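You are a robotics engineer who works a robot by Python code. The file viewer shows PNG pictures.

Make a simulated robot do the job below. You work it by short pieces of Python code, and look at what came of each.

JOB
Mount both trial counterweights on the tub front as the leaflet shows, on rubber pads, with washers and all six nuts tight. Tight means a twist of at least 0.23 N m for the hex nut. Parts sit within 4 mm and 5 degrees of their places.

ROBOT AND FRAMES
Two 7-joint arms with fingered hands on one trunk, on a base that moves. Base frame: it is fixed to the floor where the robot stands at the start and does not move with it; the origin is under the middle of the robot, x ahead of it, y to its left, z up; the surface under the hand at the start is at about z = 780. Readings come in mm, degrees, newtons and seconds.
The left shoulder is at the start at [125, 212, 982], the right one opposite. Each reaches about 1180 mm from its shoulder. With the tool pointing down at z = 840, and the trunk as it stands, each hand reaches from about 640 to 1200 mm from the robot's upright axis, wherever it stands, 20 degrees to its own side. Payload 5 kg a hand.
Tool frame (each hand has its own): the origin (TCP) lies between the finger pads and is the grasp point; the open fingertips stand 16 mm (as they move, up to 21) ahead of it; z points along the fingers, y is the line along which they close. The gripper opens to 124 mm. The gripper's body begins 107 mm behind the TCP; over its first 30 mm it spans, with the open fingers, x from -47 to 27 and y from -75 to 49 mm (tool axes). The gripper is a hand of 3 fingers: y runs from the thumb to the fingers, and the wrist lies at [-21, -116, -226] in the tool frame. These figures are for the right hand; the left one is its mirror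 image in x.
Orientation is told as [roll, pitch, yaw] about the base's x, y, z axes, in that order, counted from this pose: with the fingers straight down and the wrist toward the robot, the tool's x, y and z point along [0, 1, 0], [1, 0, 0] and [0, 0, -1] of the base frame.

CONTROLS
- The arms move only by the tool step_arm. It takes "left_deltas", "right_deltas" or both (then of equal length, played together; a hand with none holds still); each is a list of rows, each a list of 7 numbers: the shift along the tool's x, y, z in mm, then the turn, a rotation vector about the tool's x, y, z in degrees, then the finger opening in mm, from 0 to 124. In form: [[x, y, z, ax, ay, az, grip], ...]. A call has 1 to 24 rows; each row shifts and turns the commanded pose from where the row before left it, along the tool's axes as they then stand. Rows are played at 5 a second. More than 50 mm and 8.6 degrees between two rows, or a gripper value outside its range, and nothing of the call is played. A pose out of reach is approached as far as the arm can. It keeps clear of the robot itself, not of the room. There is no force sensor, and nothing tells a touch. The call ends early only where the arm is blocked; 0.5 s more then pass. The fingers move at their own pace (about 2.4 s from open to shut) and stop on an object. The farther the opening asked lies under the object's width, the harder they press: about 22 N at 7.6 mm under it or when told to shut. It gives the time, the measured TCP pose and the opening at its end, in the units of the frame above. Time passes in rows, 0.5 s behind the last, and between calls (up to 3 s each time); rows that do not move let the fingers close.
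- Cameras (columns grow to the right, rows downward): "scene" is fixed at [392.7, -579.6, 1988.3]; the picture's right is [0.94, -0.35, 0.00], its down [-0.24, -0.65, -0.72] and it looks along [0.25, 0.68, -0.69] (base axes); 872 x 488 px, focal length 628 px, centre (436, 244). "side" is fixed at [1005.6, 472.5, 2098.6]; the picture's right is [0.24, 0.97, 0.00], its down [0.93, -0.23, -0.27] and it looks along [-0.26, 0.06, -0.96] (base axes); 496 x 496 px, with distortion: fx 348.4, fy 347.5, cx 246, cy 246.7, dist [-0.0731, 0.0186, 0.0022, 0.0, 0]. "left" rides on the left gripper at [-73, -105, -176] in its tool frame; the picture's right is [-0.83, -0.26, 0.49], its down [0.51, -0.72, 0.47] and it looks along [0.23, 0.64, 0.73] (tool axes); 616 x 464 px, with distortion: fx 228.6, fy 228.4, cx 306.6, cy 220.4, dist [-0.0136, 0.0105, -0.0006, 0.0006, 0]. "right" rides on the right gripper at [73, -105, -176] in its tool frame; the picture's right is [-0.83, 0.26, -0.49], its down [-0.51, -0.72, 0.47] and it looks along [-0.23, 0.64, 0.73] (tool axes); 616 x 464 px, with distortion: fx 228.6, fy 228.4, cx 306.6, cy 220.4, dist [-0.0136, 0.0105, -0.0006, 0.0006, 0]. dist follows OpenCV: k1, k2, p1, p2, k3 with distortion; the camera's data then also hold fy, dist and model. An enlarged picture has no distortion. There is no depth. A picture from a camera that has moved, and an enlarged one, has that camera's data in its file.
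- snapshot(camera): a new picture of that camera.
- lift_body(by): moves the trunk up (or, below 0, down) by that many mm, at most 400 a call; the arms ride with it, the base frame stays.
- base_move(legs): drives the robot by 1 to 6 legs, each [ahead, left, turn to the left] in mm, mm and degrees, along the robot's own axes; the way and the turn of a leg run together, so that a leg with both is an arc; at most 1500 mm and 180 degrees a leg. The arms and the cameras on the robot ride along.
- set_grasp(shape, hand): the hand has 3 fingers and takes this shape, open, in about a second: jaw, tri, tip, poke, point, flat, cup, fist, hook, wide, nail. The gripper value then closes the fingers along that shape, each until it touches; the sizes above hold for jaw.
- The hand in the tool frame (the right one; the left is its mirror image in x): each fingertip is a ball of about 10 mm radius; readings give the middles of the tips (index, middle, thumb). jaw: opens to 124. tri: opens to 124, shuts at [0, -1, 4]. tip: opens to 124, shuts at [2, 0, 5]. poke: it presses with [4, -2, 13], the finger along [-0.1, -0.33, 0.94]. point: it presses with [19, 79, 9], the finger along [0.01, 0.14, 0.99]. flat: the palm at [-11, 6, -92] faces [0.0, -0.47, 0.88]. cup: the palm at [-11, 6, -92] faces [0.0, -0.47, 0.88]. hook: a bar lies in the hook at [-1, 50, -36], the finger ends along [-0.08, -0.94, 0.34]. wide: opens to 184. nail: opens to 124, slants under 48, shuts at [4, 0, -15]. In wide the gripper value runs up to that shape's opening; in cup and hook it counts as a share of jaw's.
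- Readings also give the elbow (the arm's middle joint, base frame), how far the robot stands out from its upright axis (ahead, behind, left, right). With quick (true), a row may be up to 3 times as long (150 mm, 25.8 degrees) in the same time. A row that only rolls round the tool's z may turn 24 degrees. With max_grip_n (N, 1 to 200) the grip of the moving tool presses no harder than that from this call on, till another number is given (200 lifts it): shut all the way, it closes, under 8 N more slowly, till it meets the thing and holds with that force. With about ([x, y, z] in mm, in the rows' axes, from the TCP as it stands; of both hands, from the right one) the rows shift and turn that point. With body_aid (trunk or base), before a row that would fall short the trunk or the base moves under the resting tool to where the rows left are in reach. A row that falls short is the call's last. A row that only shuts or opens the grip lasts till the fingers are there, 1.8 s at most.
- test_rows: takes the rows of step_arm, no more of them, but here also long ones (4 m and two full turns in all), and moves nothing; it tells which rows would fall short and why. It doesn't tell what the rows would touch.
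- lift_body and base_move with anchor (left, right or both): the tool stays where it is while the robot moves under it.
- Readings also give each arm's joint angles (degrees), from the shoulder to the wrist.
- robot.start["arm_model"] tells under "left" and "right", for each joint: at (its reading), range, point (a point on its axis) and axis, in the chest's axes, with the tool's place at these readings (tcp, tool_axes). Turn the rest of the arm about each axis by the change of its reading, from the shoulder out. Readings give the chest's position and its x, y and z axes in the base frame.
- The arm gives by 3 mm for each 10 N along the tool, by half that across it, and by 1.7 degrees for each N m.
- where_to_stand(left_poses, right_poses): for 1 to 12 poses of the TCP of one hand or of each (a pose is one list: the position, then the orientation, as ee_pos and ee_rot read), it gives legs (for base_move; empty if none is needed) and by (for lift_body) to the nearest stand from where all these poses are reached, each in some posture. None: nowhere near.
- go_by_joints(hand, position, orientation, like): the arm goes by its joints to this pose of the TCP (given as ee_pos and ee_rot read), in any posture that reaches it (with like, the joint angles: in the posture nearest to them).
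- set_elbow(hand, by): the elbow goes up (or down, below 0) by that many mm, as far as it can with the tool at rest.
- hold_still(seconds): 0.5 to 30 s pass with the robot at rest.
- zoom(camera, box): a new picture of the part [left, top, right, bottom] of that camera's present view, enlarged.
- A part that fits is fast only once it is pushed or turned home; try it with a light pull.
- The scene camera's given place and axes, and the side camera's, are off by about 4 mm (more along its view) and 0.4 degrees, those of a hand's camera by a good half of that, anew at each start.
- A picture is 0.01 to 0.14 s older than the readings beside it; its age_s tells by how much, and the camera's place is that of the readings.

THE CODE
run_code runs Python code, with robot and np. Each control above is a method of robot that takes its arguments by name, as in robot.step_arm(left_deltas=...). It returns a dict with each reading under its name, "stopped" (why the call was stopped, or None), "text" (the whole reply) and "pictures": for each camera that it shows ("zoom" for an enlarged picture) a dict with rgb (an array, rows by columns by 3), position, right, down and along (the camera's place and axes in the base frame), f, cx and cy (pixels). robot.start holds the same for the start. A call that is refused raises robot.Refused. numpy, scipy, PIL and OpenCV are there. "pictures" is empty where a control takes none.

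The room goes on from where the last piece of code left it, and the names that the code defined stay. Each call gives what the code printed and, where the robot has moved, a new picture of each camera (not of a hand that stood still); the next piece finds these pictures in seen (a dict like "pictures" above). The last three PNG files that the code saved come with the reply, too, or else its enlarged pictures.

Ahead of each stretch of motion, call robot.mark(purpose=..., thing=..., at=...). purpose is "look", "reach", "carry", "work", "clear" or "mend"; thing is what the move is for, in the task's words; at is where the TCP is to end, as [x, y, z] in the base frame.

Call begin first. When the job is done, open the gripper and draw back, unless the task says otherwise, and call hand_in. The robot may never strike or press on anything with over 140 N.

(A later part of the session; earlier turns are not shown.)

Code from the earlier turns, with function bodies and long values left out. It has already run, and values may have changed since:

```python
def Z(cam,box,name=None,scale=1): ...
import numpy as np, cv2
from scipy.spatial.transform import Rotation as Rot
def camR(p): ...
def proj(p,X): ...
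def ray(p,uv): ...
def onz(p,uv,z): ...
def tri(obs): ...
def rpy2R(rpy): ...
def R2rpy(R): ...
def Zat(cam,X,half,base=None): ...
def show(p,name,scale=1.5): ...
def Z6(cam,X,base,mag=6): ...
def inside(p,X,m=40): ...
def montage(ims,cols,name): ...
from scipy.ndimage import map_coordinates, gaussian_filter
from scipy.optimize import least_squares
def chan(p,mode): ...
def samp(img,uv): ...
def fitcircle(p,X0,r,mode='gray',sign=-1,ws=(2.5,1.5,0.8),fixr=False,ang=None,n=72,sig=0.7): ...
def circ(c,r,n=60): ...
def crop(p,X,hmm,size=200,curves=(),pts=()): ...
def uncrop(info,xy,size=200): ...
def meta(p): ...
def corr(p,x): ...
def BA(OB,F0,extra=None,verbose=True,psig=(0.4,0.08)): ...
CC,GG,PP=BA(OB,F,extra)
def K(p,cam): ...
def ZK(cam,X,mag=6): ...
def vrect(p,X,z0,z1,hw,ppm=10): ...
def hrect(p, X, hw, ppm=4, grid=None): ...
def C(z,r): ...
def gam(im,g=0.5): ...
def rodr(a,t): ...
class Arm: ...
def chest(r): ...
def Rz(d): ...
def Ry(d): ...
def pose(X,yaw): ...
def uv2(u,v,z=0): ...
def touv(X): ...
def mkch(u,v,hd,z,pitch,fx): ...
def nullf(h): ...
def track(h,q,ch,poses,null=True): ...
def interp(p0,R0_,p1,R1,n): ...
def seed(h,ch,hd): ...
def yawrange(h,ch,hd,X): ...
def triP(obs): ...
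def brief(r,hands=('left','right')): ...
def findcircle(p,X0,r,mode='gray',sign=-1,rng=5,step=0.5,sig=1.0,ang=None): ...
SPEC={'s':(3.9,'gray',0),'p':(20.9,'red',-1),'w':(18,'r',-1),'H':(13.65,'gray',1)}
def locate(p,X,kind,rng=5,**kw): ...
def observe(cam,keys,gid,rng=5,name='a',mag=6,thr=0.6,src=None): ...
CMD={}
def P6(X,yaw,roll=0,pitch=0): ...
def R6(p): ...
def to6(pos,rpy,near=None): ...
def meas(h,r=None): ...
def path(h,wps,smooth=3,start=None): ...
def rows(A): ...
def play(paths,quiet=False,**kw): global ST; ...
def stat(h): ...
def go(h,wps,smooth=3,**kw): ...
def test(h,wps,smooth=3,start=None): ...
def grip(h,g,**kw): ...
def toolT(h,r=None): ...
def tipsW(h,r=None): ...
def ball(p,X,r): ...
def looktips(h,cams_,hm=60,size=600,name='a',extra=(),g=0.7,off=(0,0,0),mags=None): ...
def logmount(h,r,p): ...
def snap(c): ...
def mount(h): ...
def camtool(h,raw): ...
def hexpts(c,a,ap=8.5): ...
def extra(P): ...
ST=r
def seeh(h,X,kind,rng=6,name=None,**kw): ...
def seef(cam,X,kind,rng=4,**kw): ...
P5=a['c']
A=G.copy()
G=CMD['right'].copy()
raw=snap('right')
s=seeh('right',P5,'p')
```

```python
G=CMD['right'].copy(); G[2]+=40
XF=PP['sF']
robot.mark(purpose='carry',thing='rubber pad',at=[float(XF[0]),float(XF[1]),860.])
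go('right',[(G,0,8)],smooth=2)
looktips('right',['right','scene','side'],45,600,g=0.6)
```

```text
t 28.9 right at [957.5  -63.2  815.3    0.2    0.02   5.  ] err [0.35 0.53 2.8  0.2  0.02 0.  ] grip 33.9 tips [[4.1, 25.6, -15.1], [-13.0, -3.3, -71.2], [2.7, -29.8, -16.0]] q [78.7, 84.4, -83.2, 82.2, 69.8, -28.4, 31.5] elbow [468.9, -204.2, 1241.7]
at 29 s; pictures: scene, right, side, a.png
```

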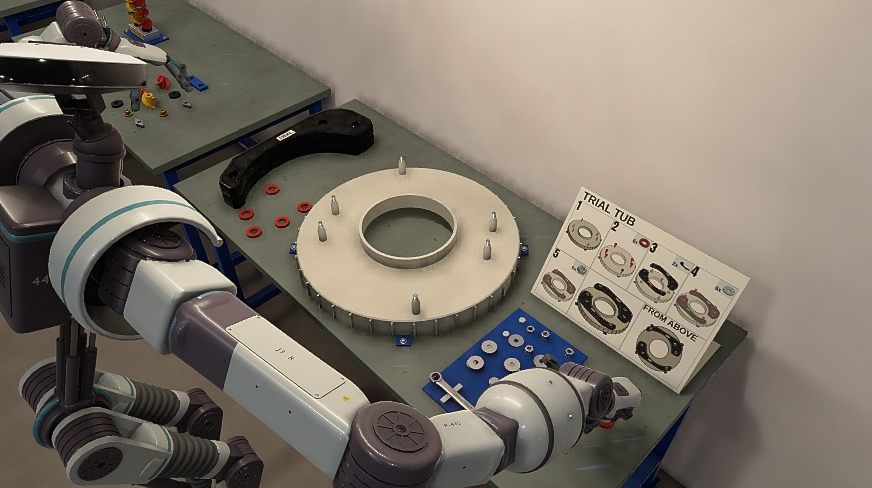

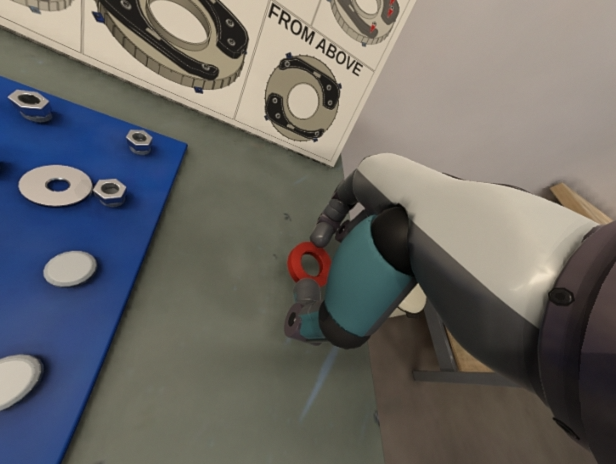

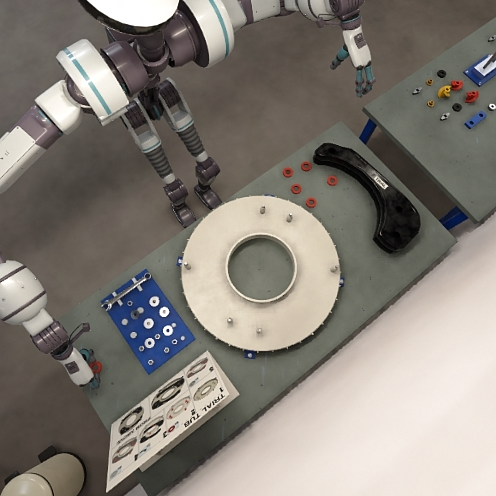

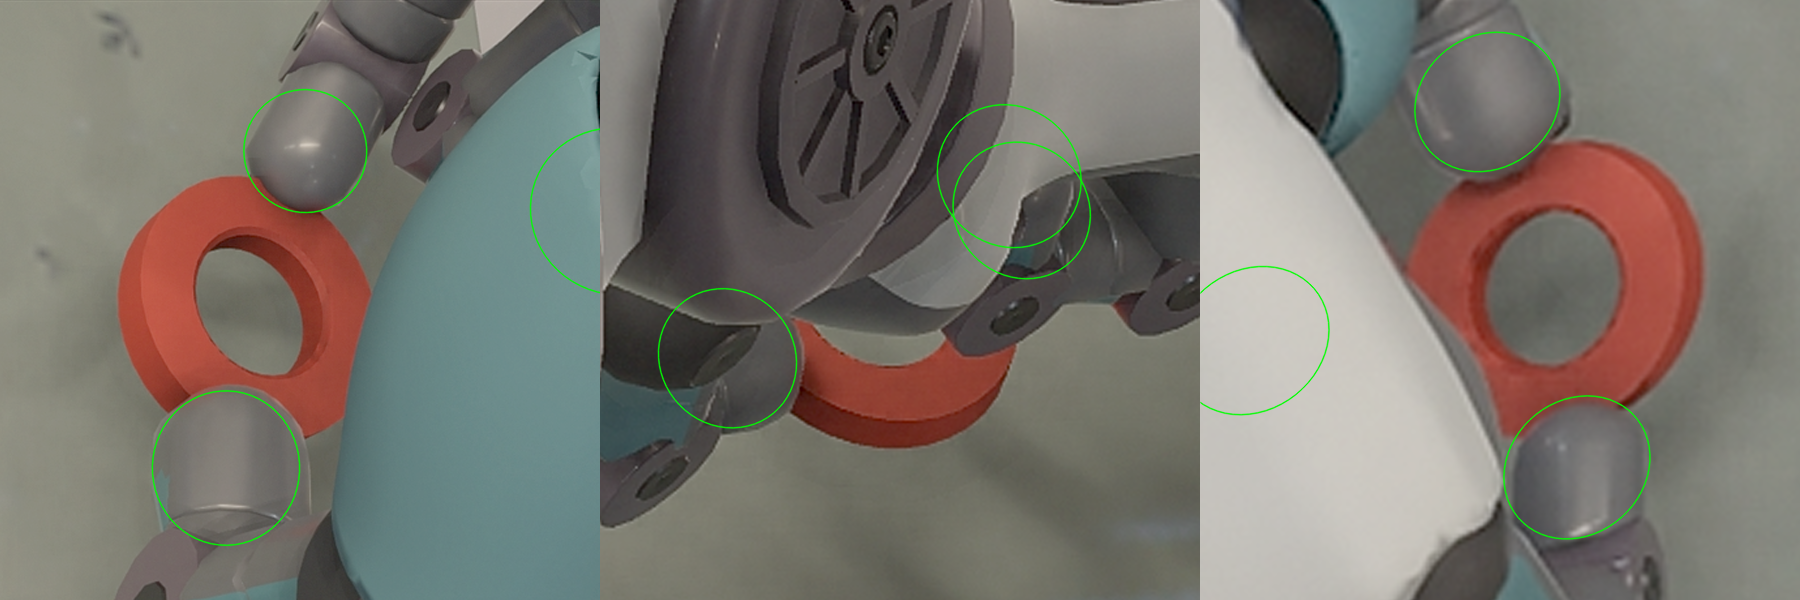

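```python
open('lib.py','a').write('''
def tiltR(t): return Rot.from_rotvec(np.radians([t[0],t[1],0])).as_matrix()
def ringmodel(items,n=90):
    """items: (r, dz, mode, sign, vis) vis: 'all','near','far'"""
    th=np.linspace(0,2*np.pi,n,endpoint=False); e=np.stack([np.cos(th),np.sin(th),0*th],1)
    return [dict(P=r*e+[0,0,dz],N=e,mode=m,sign=s,vis=v) for r,dz,m,s,v in items]
def modelpose(x): return tiltR(x[3:5])@Rz(x[5])
def fitmodel(pics,model,x0,ws=(2.0,1.2,0.7,0.5),prior=(5,5,5,10,10,0.01),sig=0.7,mins=None):
    x=np.array(x0,float); x0=x.copy(); imgs={}
    for w in ws:
        D=[]
        for i,p in enumerate(pics):
            R=modelpose(x); cv=R.T@(p['position']-x[:3]); cv/=np.linalg.norm(cv)
            mmpp=np.linalg.norm(p['position']-x[:3])/p['f']
            for m in model:
                key=(i,m['mode'])
                if key not in imgs: imgs[key]=gaussian_filter(chan(p,m['mode']),sig)
                f=m['N']@cv
                sel={'all':f>-9,'near':f>0.12,'far':f<-0.12}[m['vis']]
                if sel.sum()<3: continue
                P,N=m['P'][sel],m['N'][sel]
                T=np.cross([0,0,1.],N)
                u0=proj(p,x[:3]+P@R.T); ut=proj(p,x[:3]+(P+0.1*T)@R.T)-u0; un=proj(p,x[:3]+(P+0.1*N)@R.T)-u0
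                n2=np.stack([ut[:,1],-ut[:,0]],1); n2/=np.linalg.norm(n2,axis=1,keepdims=True); n2*=np.sign((n2*un).sum(1))[:,None]
                ts=np.linspace(-w,w,31)/mmpp
                v=samp(imgs[key],(u0[:,None]+ts[None,:,None]*n2[:,None]).reshape(-1,2)).reshape(len(P),-1)
                g=np.gradient(v,axis=1)/(ts[1]-ts[0]); g=np.abs(g) if m['sign']==0 else g*m['sign']
                j=g[:,1:-1].argmax(1)+1; k=np.arange(len(P)); a,b,d=g[k,j-1],g[k,j],g[k,j+1]
                den=a-2*b+d; off=np.where(den<-1e-9,0.5*(a-d)/np.minimum(den,-1e-9),0).clip(-1,1)
                ok=(b>max(1.5,0.2*np.percentile(b,80)))&(b>=a)&(b>=d)
                q=u0+(ts[j]+off*(ts[1]-ts[0]))[:,None]*n2
                D.append((p,P[ok],q[ok],n2[ok],mmpp,len(P)))
        def res(y):
            R=modelpose(y)
            return np.concatenate([((proj(p,y[:3]+P@R.T)-q)*n2).sum(1)*s for p,P,q,n2,s,_ in D if len(P)])
        s=least_squares(lambda y:np.r_[res(y),0.1*(y-x0)/np.array(prior)],x,loss='cauchy',f_scale=max(0.1,w/6),x_scale=[1,1,1,3,3,3]); x=s.x
    e=np.abs(res(x)); return x,float((e<0.25).sum()/sum(d[5] for d in D))
def modelcurves(model,x):
    R=modelpose(x); return [x[:3]+np.vstack([m['P'],m['P'][:1]])@R.T for m in model]
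''')
exec(open('lib.py').read())
MPAD=ringmodel([(21,0,'red',-1,'all'),(21,-8,'red',-1,'near'),(11.2,-8,'red',1,'far'),(11.2,-1,'red',1,'all')])
def handpic(h,X,half):
    raw=snap(h); base=K(raw,h); d=(X-base['position'])@camR(base)[2]
    m=min(6,max(1.2,d*0.9/half))
    return K(Z6(h,X,base,m),h),raw
def held(h,model,guess,half=35,others=(),name='a',kind=None,yaw=None,**kw):
    raw=snap(h); tc,Rc=camtool(h,raw); X=tc+Rc@np.array(guess,float)
    p,_=handpic(h,X,half); pics=[p]+[ZK(c,X) for c in others]
    if kind: X=findcircle(p,X,*SPEC[kind],rng=4)
    x,fr=fitmodel(pics,model,np.r_[X,0,0,yaw or 0],**kw)
    if name: montage([gam(crop(q,x[:3],half,500,modelcurves(model,x))[0],0.7) for q in pics],len(pics),name)
    loc=Rc.T@(x[:3]-tc); print('held: tool',loc,'tilt',x[3:5],'yaw',x[5].round(1),'fit',round(fr,2))
    return dict(x=x,loc=loc,fr=fr,tc=tc,Rc=Rc,p=p)
hd=held('right',MPAD,[3.4,-1.5,-11],kind='p')
hd2=held('right',MPAD,[3.4,-1.5,-11],kind='p',others=['side'],name='b')
loc=hd['loc']
T=P6(XF,20); T[:3]=XF+[0,0,20]-R6(T)@loc
W=CMD['right'].copy(); W[:3]+=[-30,40,70]; W[5]=8
W2=T.copy(); W2[:3]+=[25,-35,15]
test('right',[(W,0,30),(W2,0,45),(T,0,25)])
```

```text
held: tool [ 3.05 -2.57 -6.44] tilt [-1.59 -2.48] yaw -0.0 fit 0.29
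held: tool [ 4.07 -4.41 -9.27] tilt [ 0.45 -2.08] yaw 0.0 fit 0.19
16 rows: every row is in reach
right fingertips at the last pose, as now bent (base frame): [[710.0, 347.0, 931.0], [688.0, 321.0, 987.0], [658.0, 327.0, 932.0]]
at 29 s; pictures: scene, side, a.png, b.png
```

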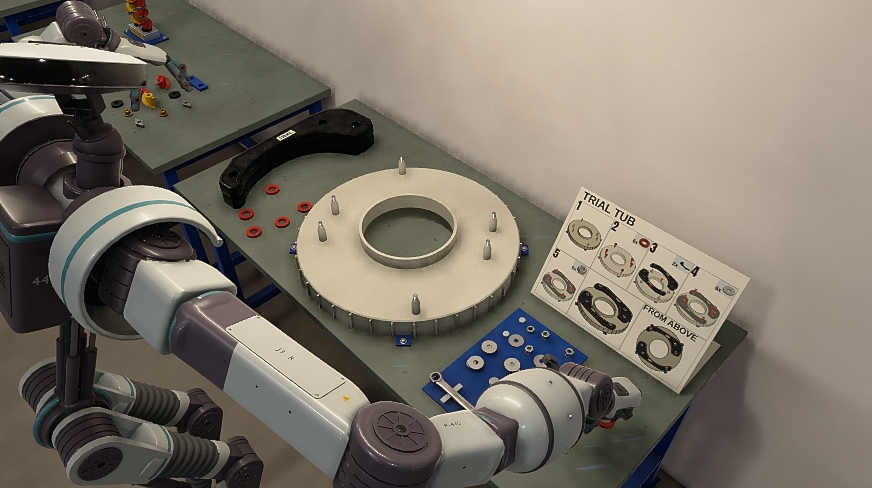

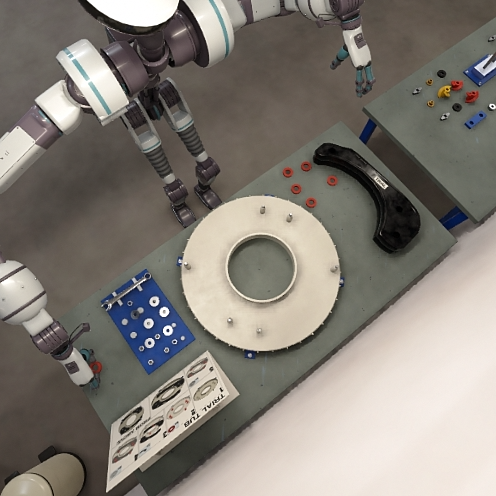

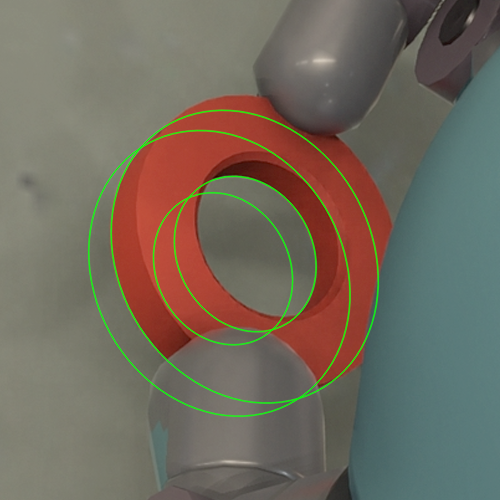

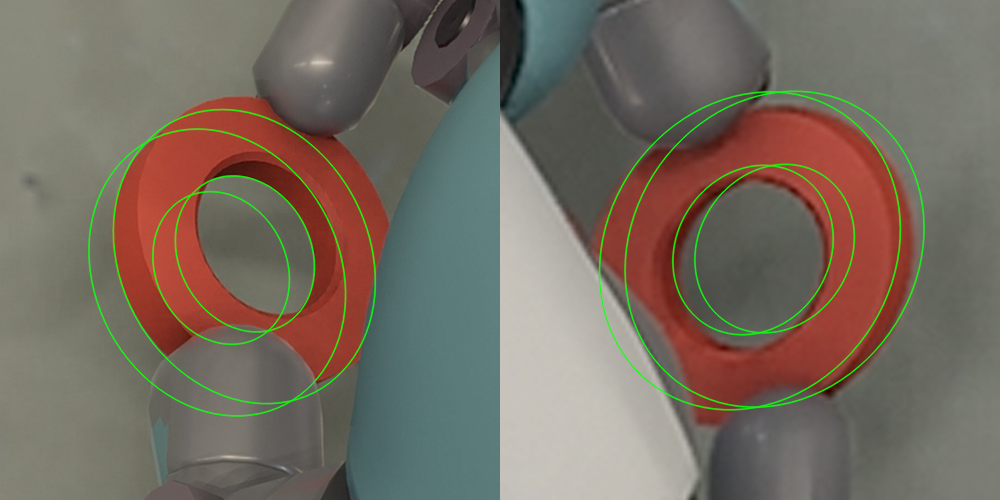

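```python
open('lib.py','a').write('''
def coarse(p,model,x0,rng=4,step=0.5,sig=1.0):
    x=np.array(x0,float); R=modelpose(x); cv=R.T@(p['position']-x[:3]); cv/=np.linalg.norm(cv)
    mmpp=np.linalg.norm(p['position']-x[:3])/p['f']
    g=np.arange(-rng,rng+1e-6,step); Dl=np.array([[a,b,0] for a in g for b in g])
    du=proj(p,x[:3]+Dl)-proj(p,x[:3]); sc=np.zeros(len(Dl))
    for m in model:
        img=gaussian_filter(chan(p,m['mode']),max(sig,0.3/mmpp))
        f=m['N']@cv; sel={'all':f>-9,'near':f>0.12,'far':f<-0.12}[m['vis']]
        if sel.sum()<3: continue
        P,N=m['P'][sel],m['N'][sel]
        ua=proj(p,x[:3]+(P+0.6*N)@R.T); ub=proj(p,x[:3]+(P-0.6*N)@R.T)
        a=samp(img,(ua[None]+du[:,None]).reshape(-1,2)); b=samp(img,(ub[None]+du[:,None]).reshape(-1,2))
        s=np.abs(a-b) if m['sign']==0 else np.clip((a-b)*m['sign'],0,None)
        sc+=np.sqrt(s).reshape(len(Dl),-1).sum(1)
    x[:3]+=Dl[sc.argmax()]
    return x,sc.max()
''')
exec(open('lib.py').read())
MPAD=ringmodel([(21,0,'red',-1,'far'),(21,0,'r',-1,'near'),(21,-8,'red',-1,'near'),(11.2,-8,'red',1,'far'),(11.2,-1,'red',1,'near')])
def held(h,model,guess,half=35,others=(),name='a',yaw=None,tilt=(0,0),rng=4,**kw):
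    raw=snap(h); tc,Rc=camtool(h,raw); X=tc+Rc@np.array(guess,float)
    p,_=handpic(h,X,half); pics=[p]+[ZK(c,X) for c in others]
    x0,_=coarse(p,model,np.r_[X,tilt,yaw or 0],rng)
    x,fr=fitmodel(pics,model,x0,**kw)
    im=[gam(crop(q,x[:3],half,500,modelcurves(model,x))[0],0.7) for q in pics]
    if name: montage(im,len(pics),name)
    loc=Rc.T@(x[:3]-tc); print('held: tool',loc,'tilt',x[3:5],'yaw',x[5].round(1),'fit',round(fr,2))
    return dict(x=x,loc=loc,fr=fr,tc=tc,Rc=Rc,p=p,ims=im)
hd=held('right',MPAD,[3.4,-1.5,-11])
hd2=held('right',MPAD,[3.4,-1.5,-11],others=['side'],name='b')
```

```text
held: tool [  2.43  -1.54 -11.59] tilt [-1.39 -2.17] yaw -0.0 fit 0.59
held: tool [  3.44  -2.3  -12.7 ] tilt [-0.87  0.73] yaw 0.0 fit 0.35
at 29 s; pictures: a.png, b.png
```

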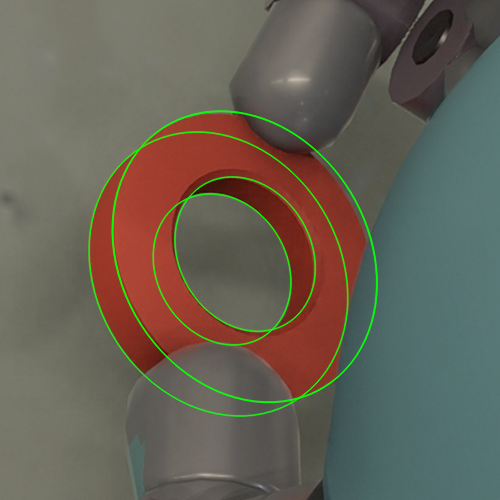

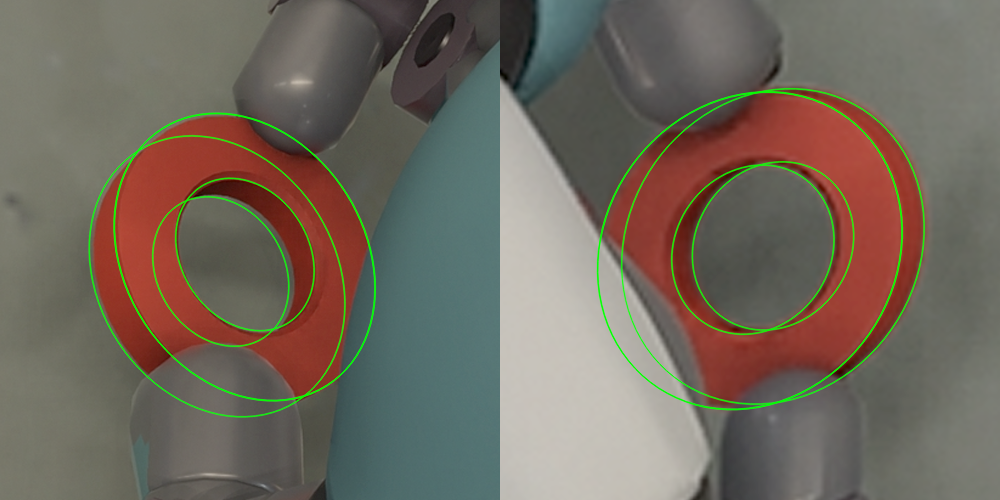

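```python
loc=hd['loc']
T=P6(XF,20); T[:3]=XF+[0,0,19]-R6(T)@loc
W=CMD['right'].copy(); W[:3]+=[-30,40,70]; W[5]=8
W2=T.copy(); W2[:3]+=[25,-35,15]
go('right',[(W,0,30),(W2,0,45),(T,0,25)])
hd=held('right',MPAD,loc)
s=seeh('right',XF,'s',4); print(s['c']-XF,s['r'],s['fr'],'pad-stud',hd['x'][:3]-s['c'])
montage(hd['ims']+[s['im']],2,'a')
looktips('right',['right','scene','side'],55,600,name='b',g=0.7)
```

```text
t 32.5 right at [684.2  332.8  909.8   -0.06  -0.13  20.  ] err [-0.36 -1.49  1.76 -0.06 -0.13 -0.  ] grip 34.1 tips [[4.1, 25.6, -15.1], [-13.0, -3.3, -71.2], [2.7, -29.8, -16.0]] q [85.9, 75.1, -84.5, 136.6, 33.8, -68.8, 76.2] elbow [523.3, -155.1, 1218.6]
held: tool [  2.57  -1.62 -11.41] tilt [-0.99 -3.13] yaw 0.0 fit 0.54
[-0.15 -3.92  0.  ] 3.563019835906302 0.2916666666666667 pad-stud [ 2.15  3.56 19.78]
at 33 s; pictures: scene, right, side, a.png, b.png
```

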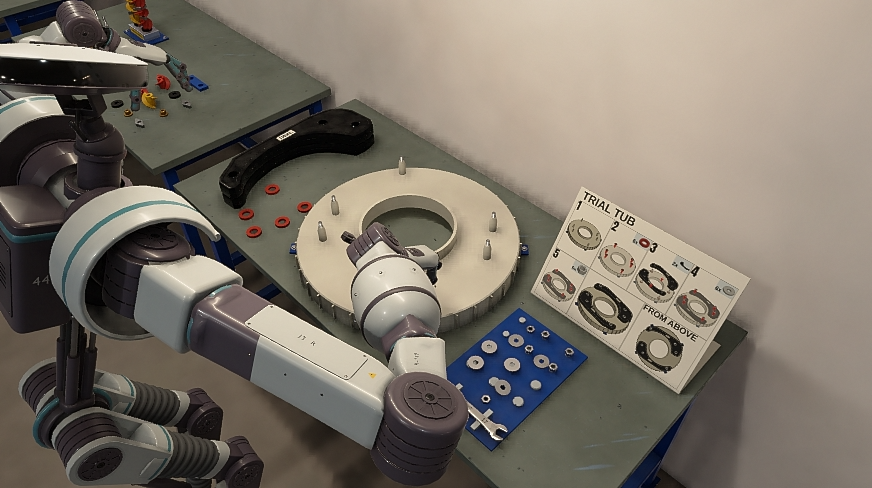

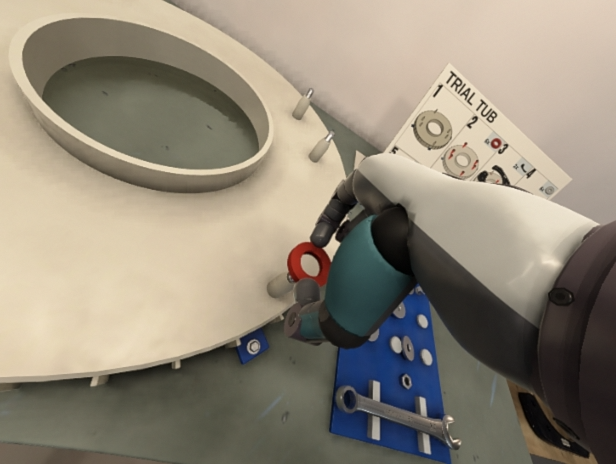

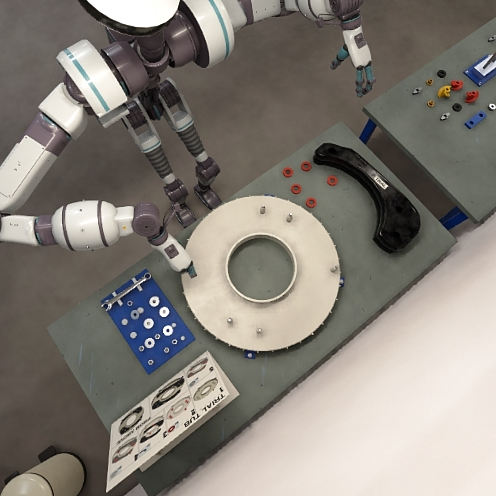

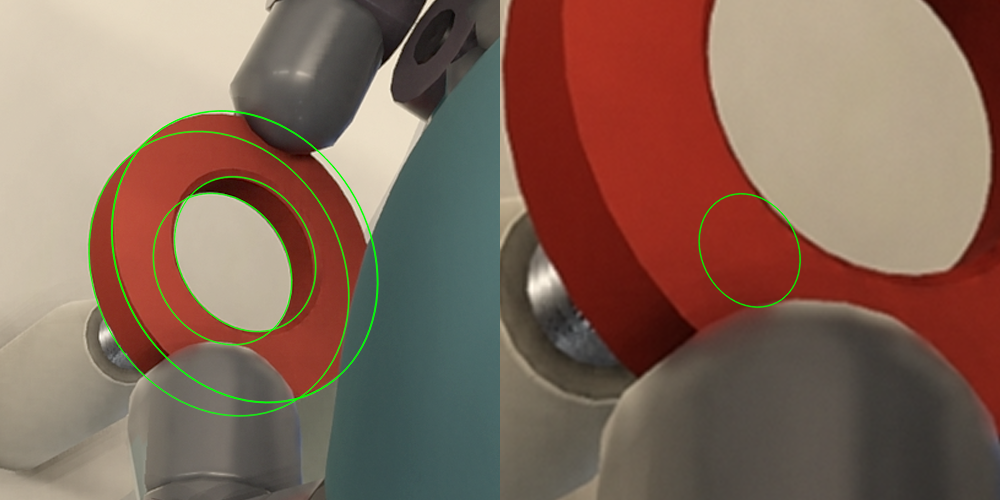

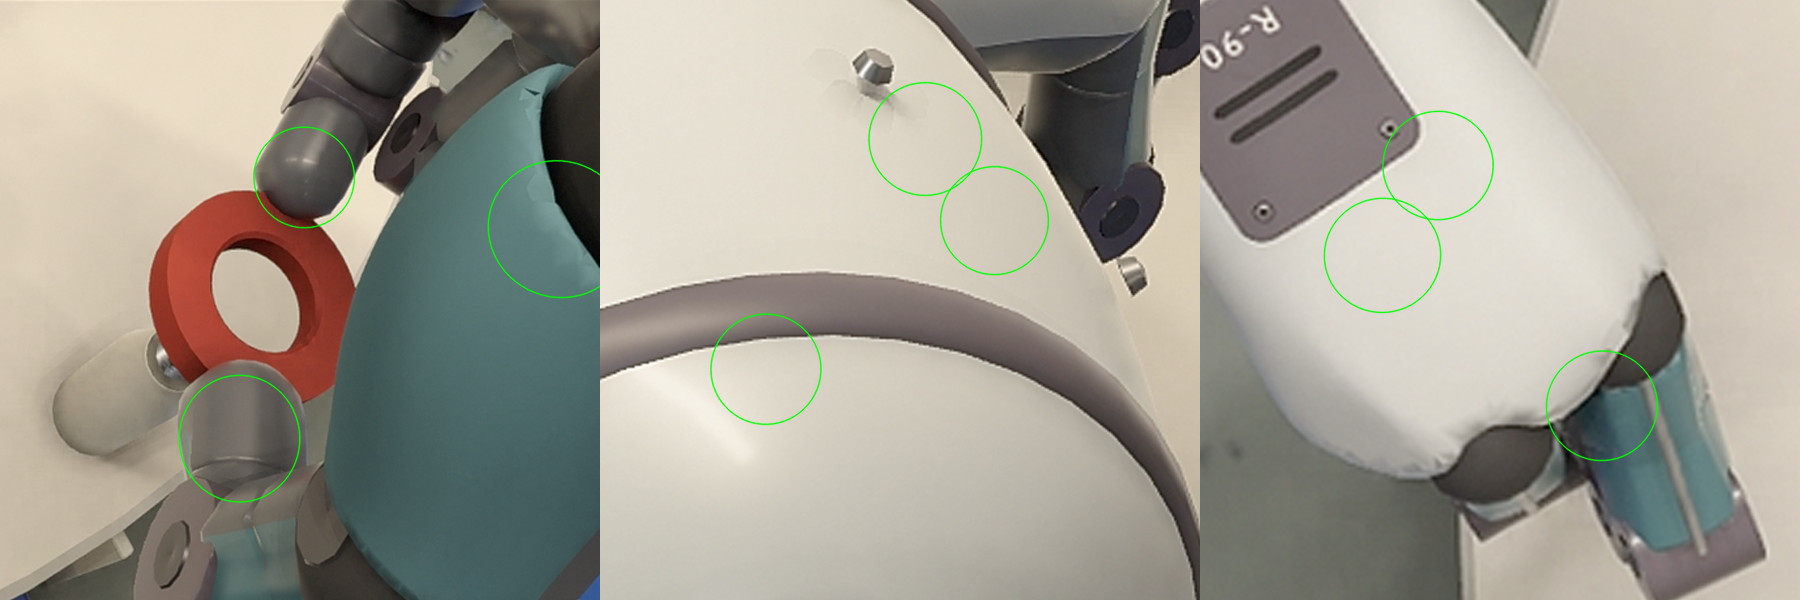

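```python
ZF=839.4
def MS(k):  # stud model about its top
    return ringmodel([(3.9,0,'gray',0,'all'),(5.0,-1.6,'gray',0,'far')],48)
MBOSS=ringmodel([(10.5,0,'gray',1,'near')],60)
MSTOP=ringmodel([(3.9,0,'gray',0,'all')],48)
MWASH=ringmodel([(18,0,'r',-1,'all')],72)
MNUTH=ringmodel([(5.3,0,'gray',1,'all')],48)
LM={}
for k in 'ABCDEF':
    LM['s'+k]=(PP['s'+k],MSTOP,9); LM['b'+k]=(np.r_[PP['s'+k][:2],ZF],MBOSS,16)
for i in range(5): LM['w%d'%i]=(PP['w%d'%i],MWASH,24); LM['p%d'%i]=(PP['p%d'%i],MPAD,30)
for i in range(6): LM['n%d'%i]=(PP['n%d'%i],MNUTH,14)
def localize(h,keys=None,name='c',rng=2.5,verbose=True,maxd=700,nmax=10):
    raw=snap(h); base=K(raw,h); C=base['position']; A=[];b=[];ims=[];used=[]
    ks=[k for k in (keys or LM) if k in LM and (LM[k][0]-C)@camR(base)[2]>30 and inside(base,LM[k][0],10) and np.linalg.norm(LM[k][0]-C)<maxd]
    ks=sorted(ks,key=lambda k:np.linalg.norm(LM[k][0]-C))[:nmax]; got=[]
    for k in ks:
        X,model,half=LM[k]; dist=np.linalg.norm(X-C)
        pp=[p for p in got if inside(p,X,half*p['f']/((X-C)@camR(base)[2])*1.3)]
        if pp: p=pp[0]
        else: p=K(Z6(h,X,base,min(6,max(1.2,dist*0.8/half))),h); got.append(p)
        x0,sc=coarse(p,model,np.r_[X,0,0,0],rng,step=0.35)
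        x,fr=fitmodel([p],model,x0,ws=(0.9,0.6,0.5),prior=(5,5,0.001,0.001,0.001,0.001))
        ok=fr>0.62
        im=crop(p,x[:3],half,150,modelcurves(model,x))[0]; cv2.putText(im,k+(' ok' if ok else ''),(3,14),0,0.5,(255,0,255),1); ims.append(im)
        if ok:
            v=(X-C); dirn=v/dist; s=np.hypot(0.15,dist*0.0005)*(1.5 if k[0]=='b' else 1)
            Pm=np.eye(3)-np.outer(dirn,dirn)
            A.append(-Pm/s); b.append(Pm@(x[:3]-X)/s); used.append(k)
    if ims and name: montage(ims,min(len(ims),10),name)
    A2=np.vstack(A+[np.eye(3)/0.8]); b2=np.concatenate(b+[np.zeros(3)])
    so=least_squares(lambda d:A2@d-b2,np.zeros(3),loss='soft_l1'); d=so.x
    sd=np.sqrt(np.diag(np.linalg.inv(A2.T@A2)))
    tc,Rc=camtool(h,raw)
    if verbose: print('localize',h,'shift',d,'+-',sd,{k:round(float(np.linalg.norm(a@d-bb)),1) for k,a,bb in zip(used,A,b)},'tool',tc+d,'-cmd',tc+d-CMD[h][:3])
    return tc+d,Rc,d
t,R,d=localize('right')
print('pad',t+R@hd['loc']-XF)
```

```text
Traceback (most recent call last):
  File "code38", line 38, in <module>
    t,R,d=localize('right')
          ~~~~~~~~^^^^^^^^^
  File "code38", line 24, in localize
    x,fr=fitmodel([p],model,x0,ws=(0.9,0.6,0.5),prior=(5,5,0.001,0.001,0.001,0.001))
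         ~~~~~~~~^^^^^^^^^^^^^^^^^^^^^^^^^^^^^^^^^^^^^^^^^^^^^^^^^^^^^^^^^^^^^^^^^^^
ValueError: need at least one array to concatenate
at 33 s; pictures: 288_zoom.png, 289_zoom.png, 290_zoom.png
```

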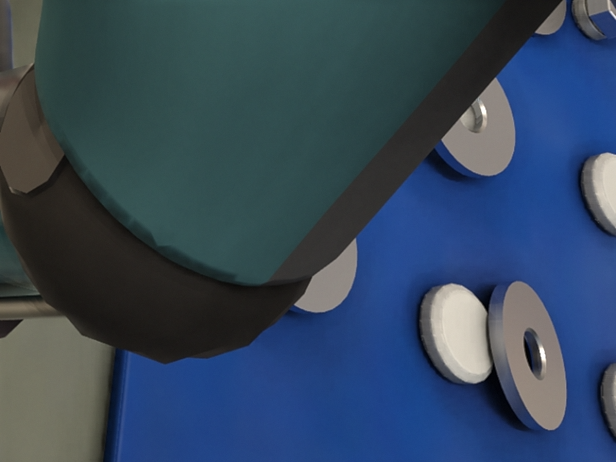

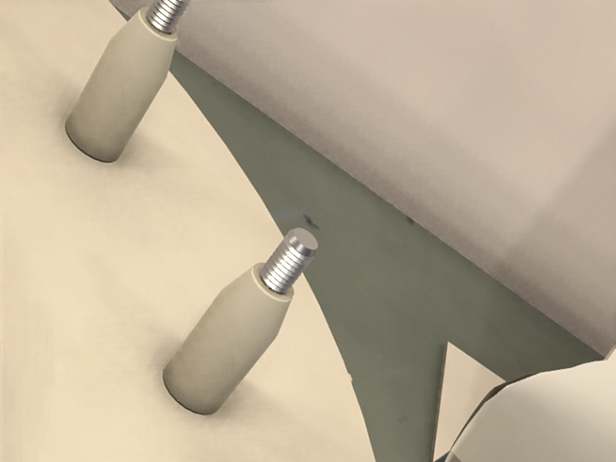

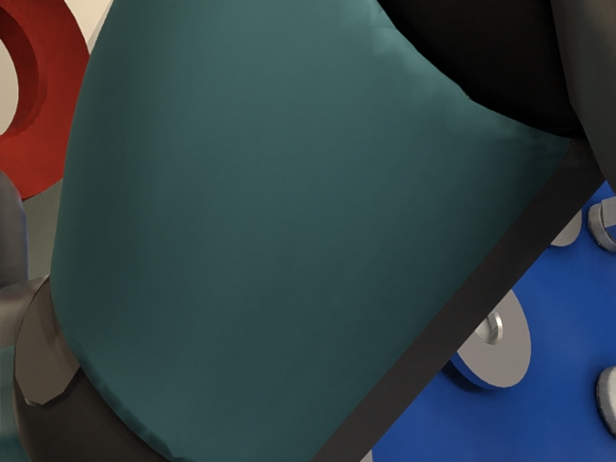

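```python
src=open('lib.py').read().replace("        def res(y):\n            R=modelpose(y)","        if sum(len(d[1]) for d in D)<4: return x,0.0\n        def res(y):\n            R=modelpose(y)")
open('lib.py','w').write(src); exec(src)
t,R,d=localize('right',nmax=14)
print('pad',t+R@hd['loc']-XF)
```

```text
localize right shift [-0.05  0.86  1.86] +- [0.22 0.13 0.19] {'bF': 1.2, 'sE': 0.4, 'bE': 0.3, 'n0': 0.4, 'sD': 0.7, 'bD': 0.1} tool [686.62 334.69 910.86] -cmd [2.07 0.4  2.81]
pad [ 1.94  0.5  21.63]
at 33 s; pictures: c.png
```

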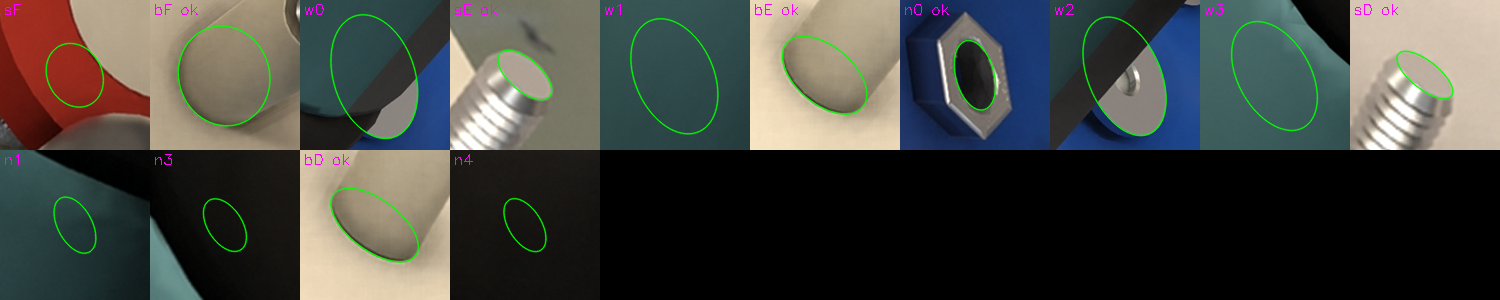

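```python
off=t+R@hd['loc']-XF
A=CMD['right'].copy(); A[:2]-=off[:2]; A[2]-=12
B=A.copy(); B[2]=CMD['right'][2]-off[2]-(900.6-849.5)
M=A.copy(); M[2]=B[2]+30
go('right',[(A,0,12),(M,0,10),(B,0,8)],smooth=2)
t,R,d=localize('right',nmax=14)
hd=held('right',MPAD,hd['loc']); print('pad',t+R@hd['loc']-XF)
```

```text
t 35.2 right at [684.2  333.5  837.7    0.13  -0.06  20.  ] err [ 1.59 -0.29  2.39  0.13 -0.06  0.  ] grip 33.5 tips [[4.1, 25.6, -15.1], [-12.6, -3.3, -72.5], [2.7, -29.8, -16.0]] q [78.8, 72.7, -86.5, 132.5, 24.7, -64.6, 79.8] elbow [525.8, -145.8, 1188.2]
localize right shift [ 0.65 -0.21  0.3 ] +- [0.2  0.13 0.15] {'w0': 0.3, 'sE': 0.3, 'bE': 0.3, 'n0': 0.1, 'sD': 0.2, 'bD': 0.2} tool [684.15 334.09 838.56] -cmd [1.54 0.3  3.25]
held: tool [ 2.1  -0.73 -8.74] tilt [-2.39 -2.16] yaw 0.0 fit 0.49
pad [  0.47  -0.26 -53.32]
at 35 s; pictures: scene, right, side, c.png, a.png
```

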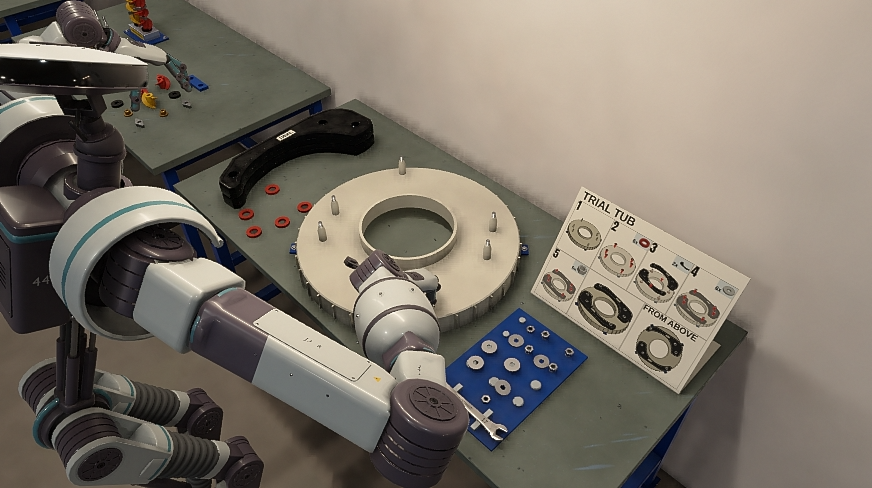

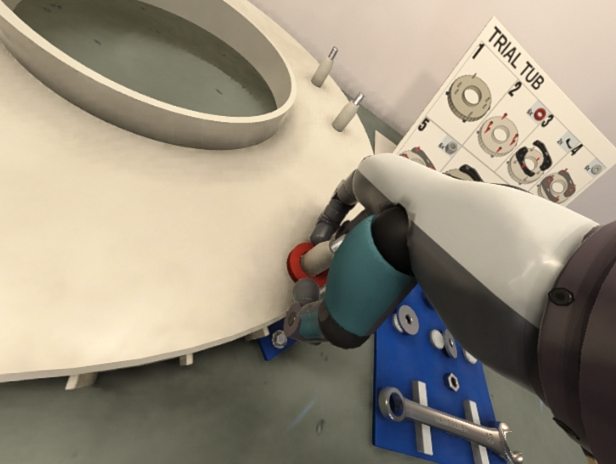

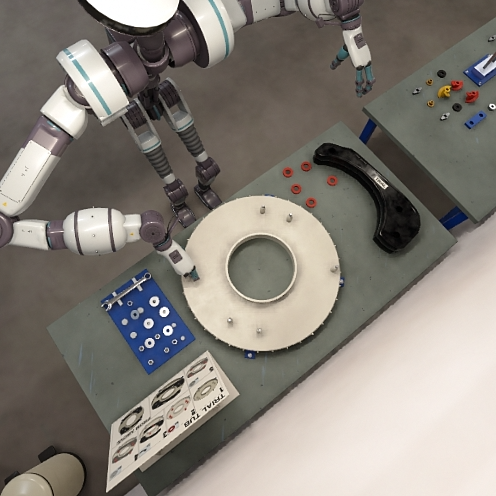

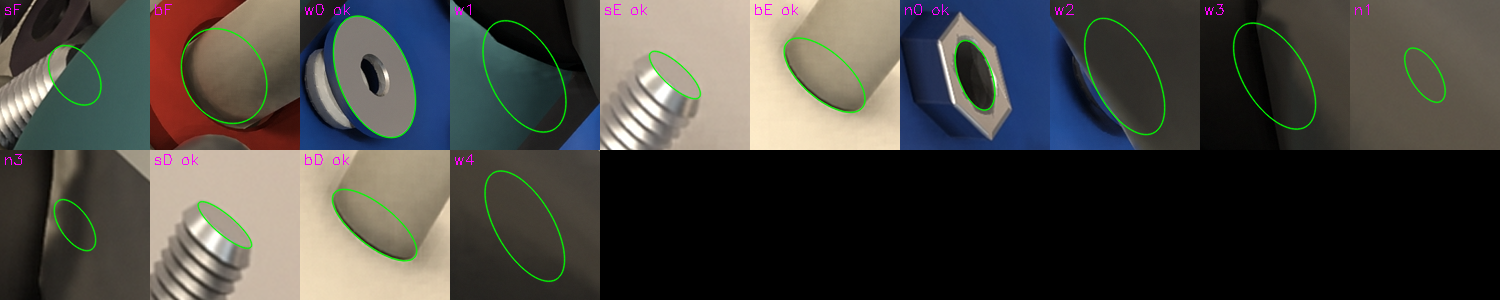

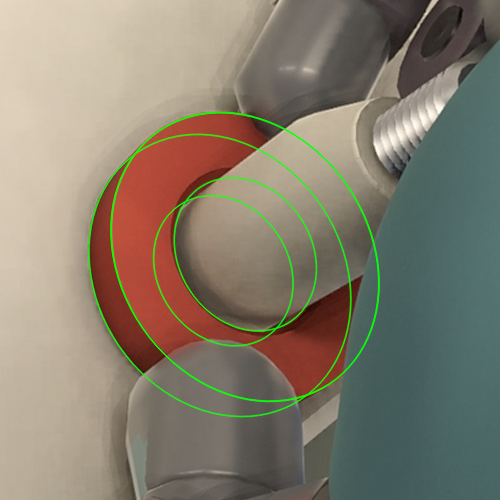

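```python
A=CMD['right'].copy(); B=A.copy(); B[2]=925
PARKR=P6(uv2(790,-300,960),15)
robot.mark(purpose='clear',thing='rubber pad',at=[float(v) for v in PARKR[:3]])
go('right',[(A,47,10,8,2),(B,47,25),(PARKR,47,45)])
s=seef('side',np.r_[XF[:2],847.4],'p',2); print(s['c']-XF,s['r'],s['fr'])
p=ZK('scene',XF-[0,0,35]); montage([s['im'],crop(p,XF-[0,0,35],50,500,modelcurves(MPAD,np.r_[XF[:2],847.4,0,0,0]))[0]],2,'a')
```

```text
t 38.9 right at [847.1   46.   961.5   -0.01   0.41  15.1 ] err [ 3.3   0.21  1.5  -0.01  0.41  0.1 ] grip 47.9 tips [[3.3, 34.0, -14.7], [-13.2, -3.7, -56.6], [1.2, -34.7, -15.7]] q [84.1, 97.4, -75.9, 111.9, 67.0, -42.6, 35.2] elbow [388.9, -246.3, 1303.6]
[  0.86   0.   -53.23] 21.028485274964915 0.8333333333333334
at 39 s; pictures: scene, right, side, a.png
```

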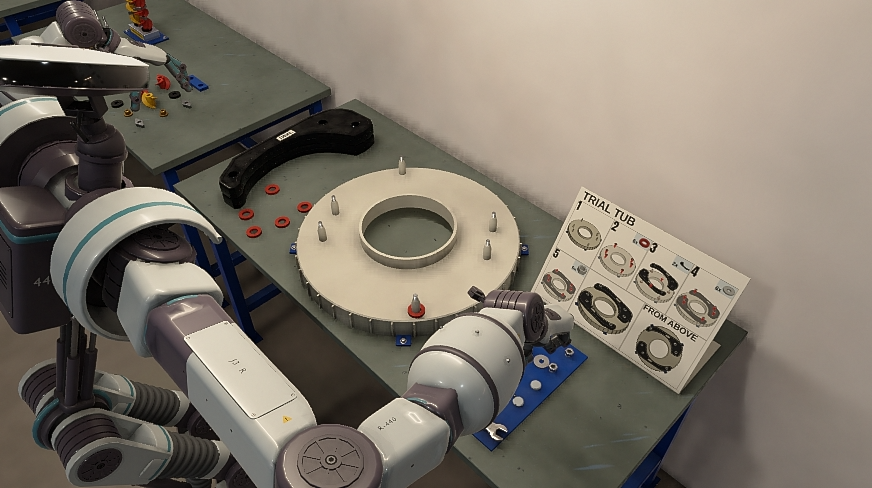

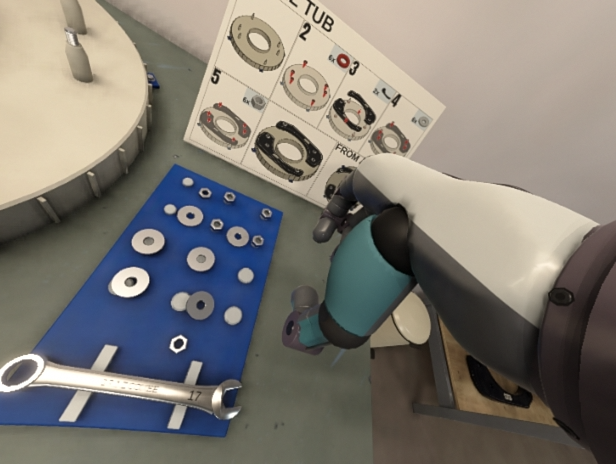

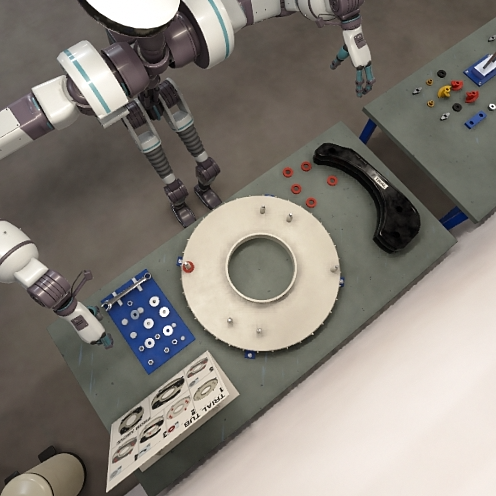

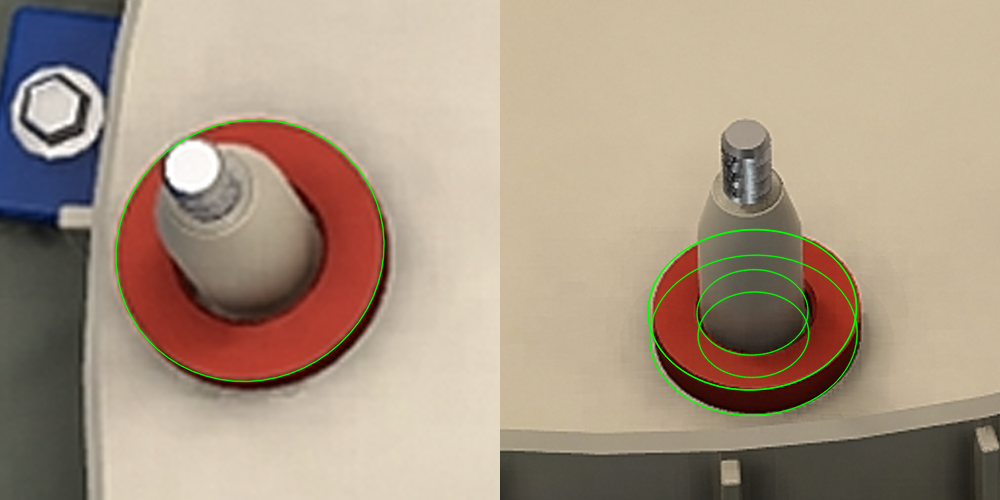

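```python
p=Z('right',[410,300,580,440],'a',2)
p=Z('right',[475,365,540,415],'b',2)
p=Z('right',[195,10,450,205],'c',2)
```

```text
at 39 s; pictures: a.png, b.png, c.png
```

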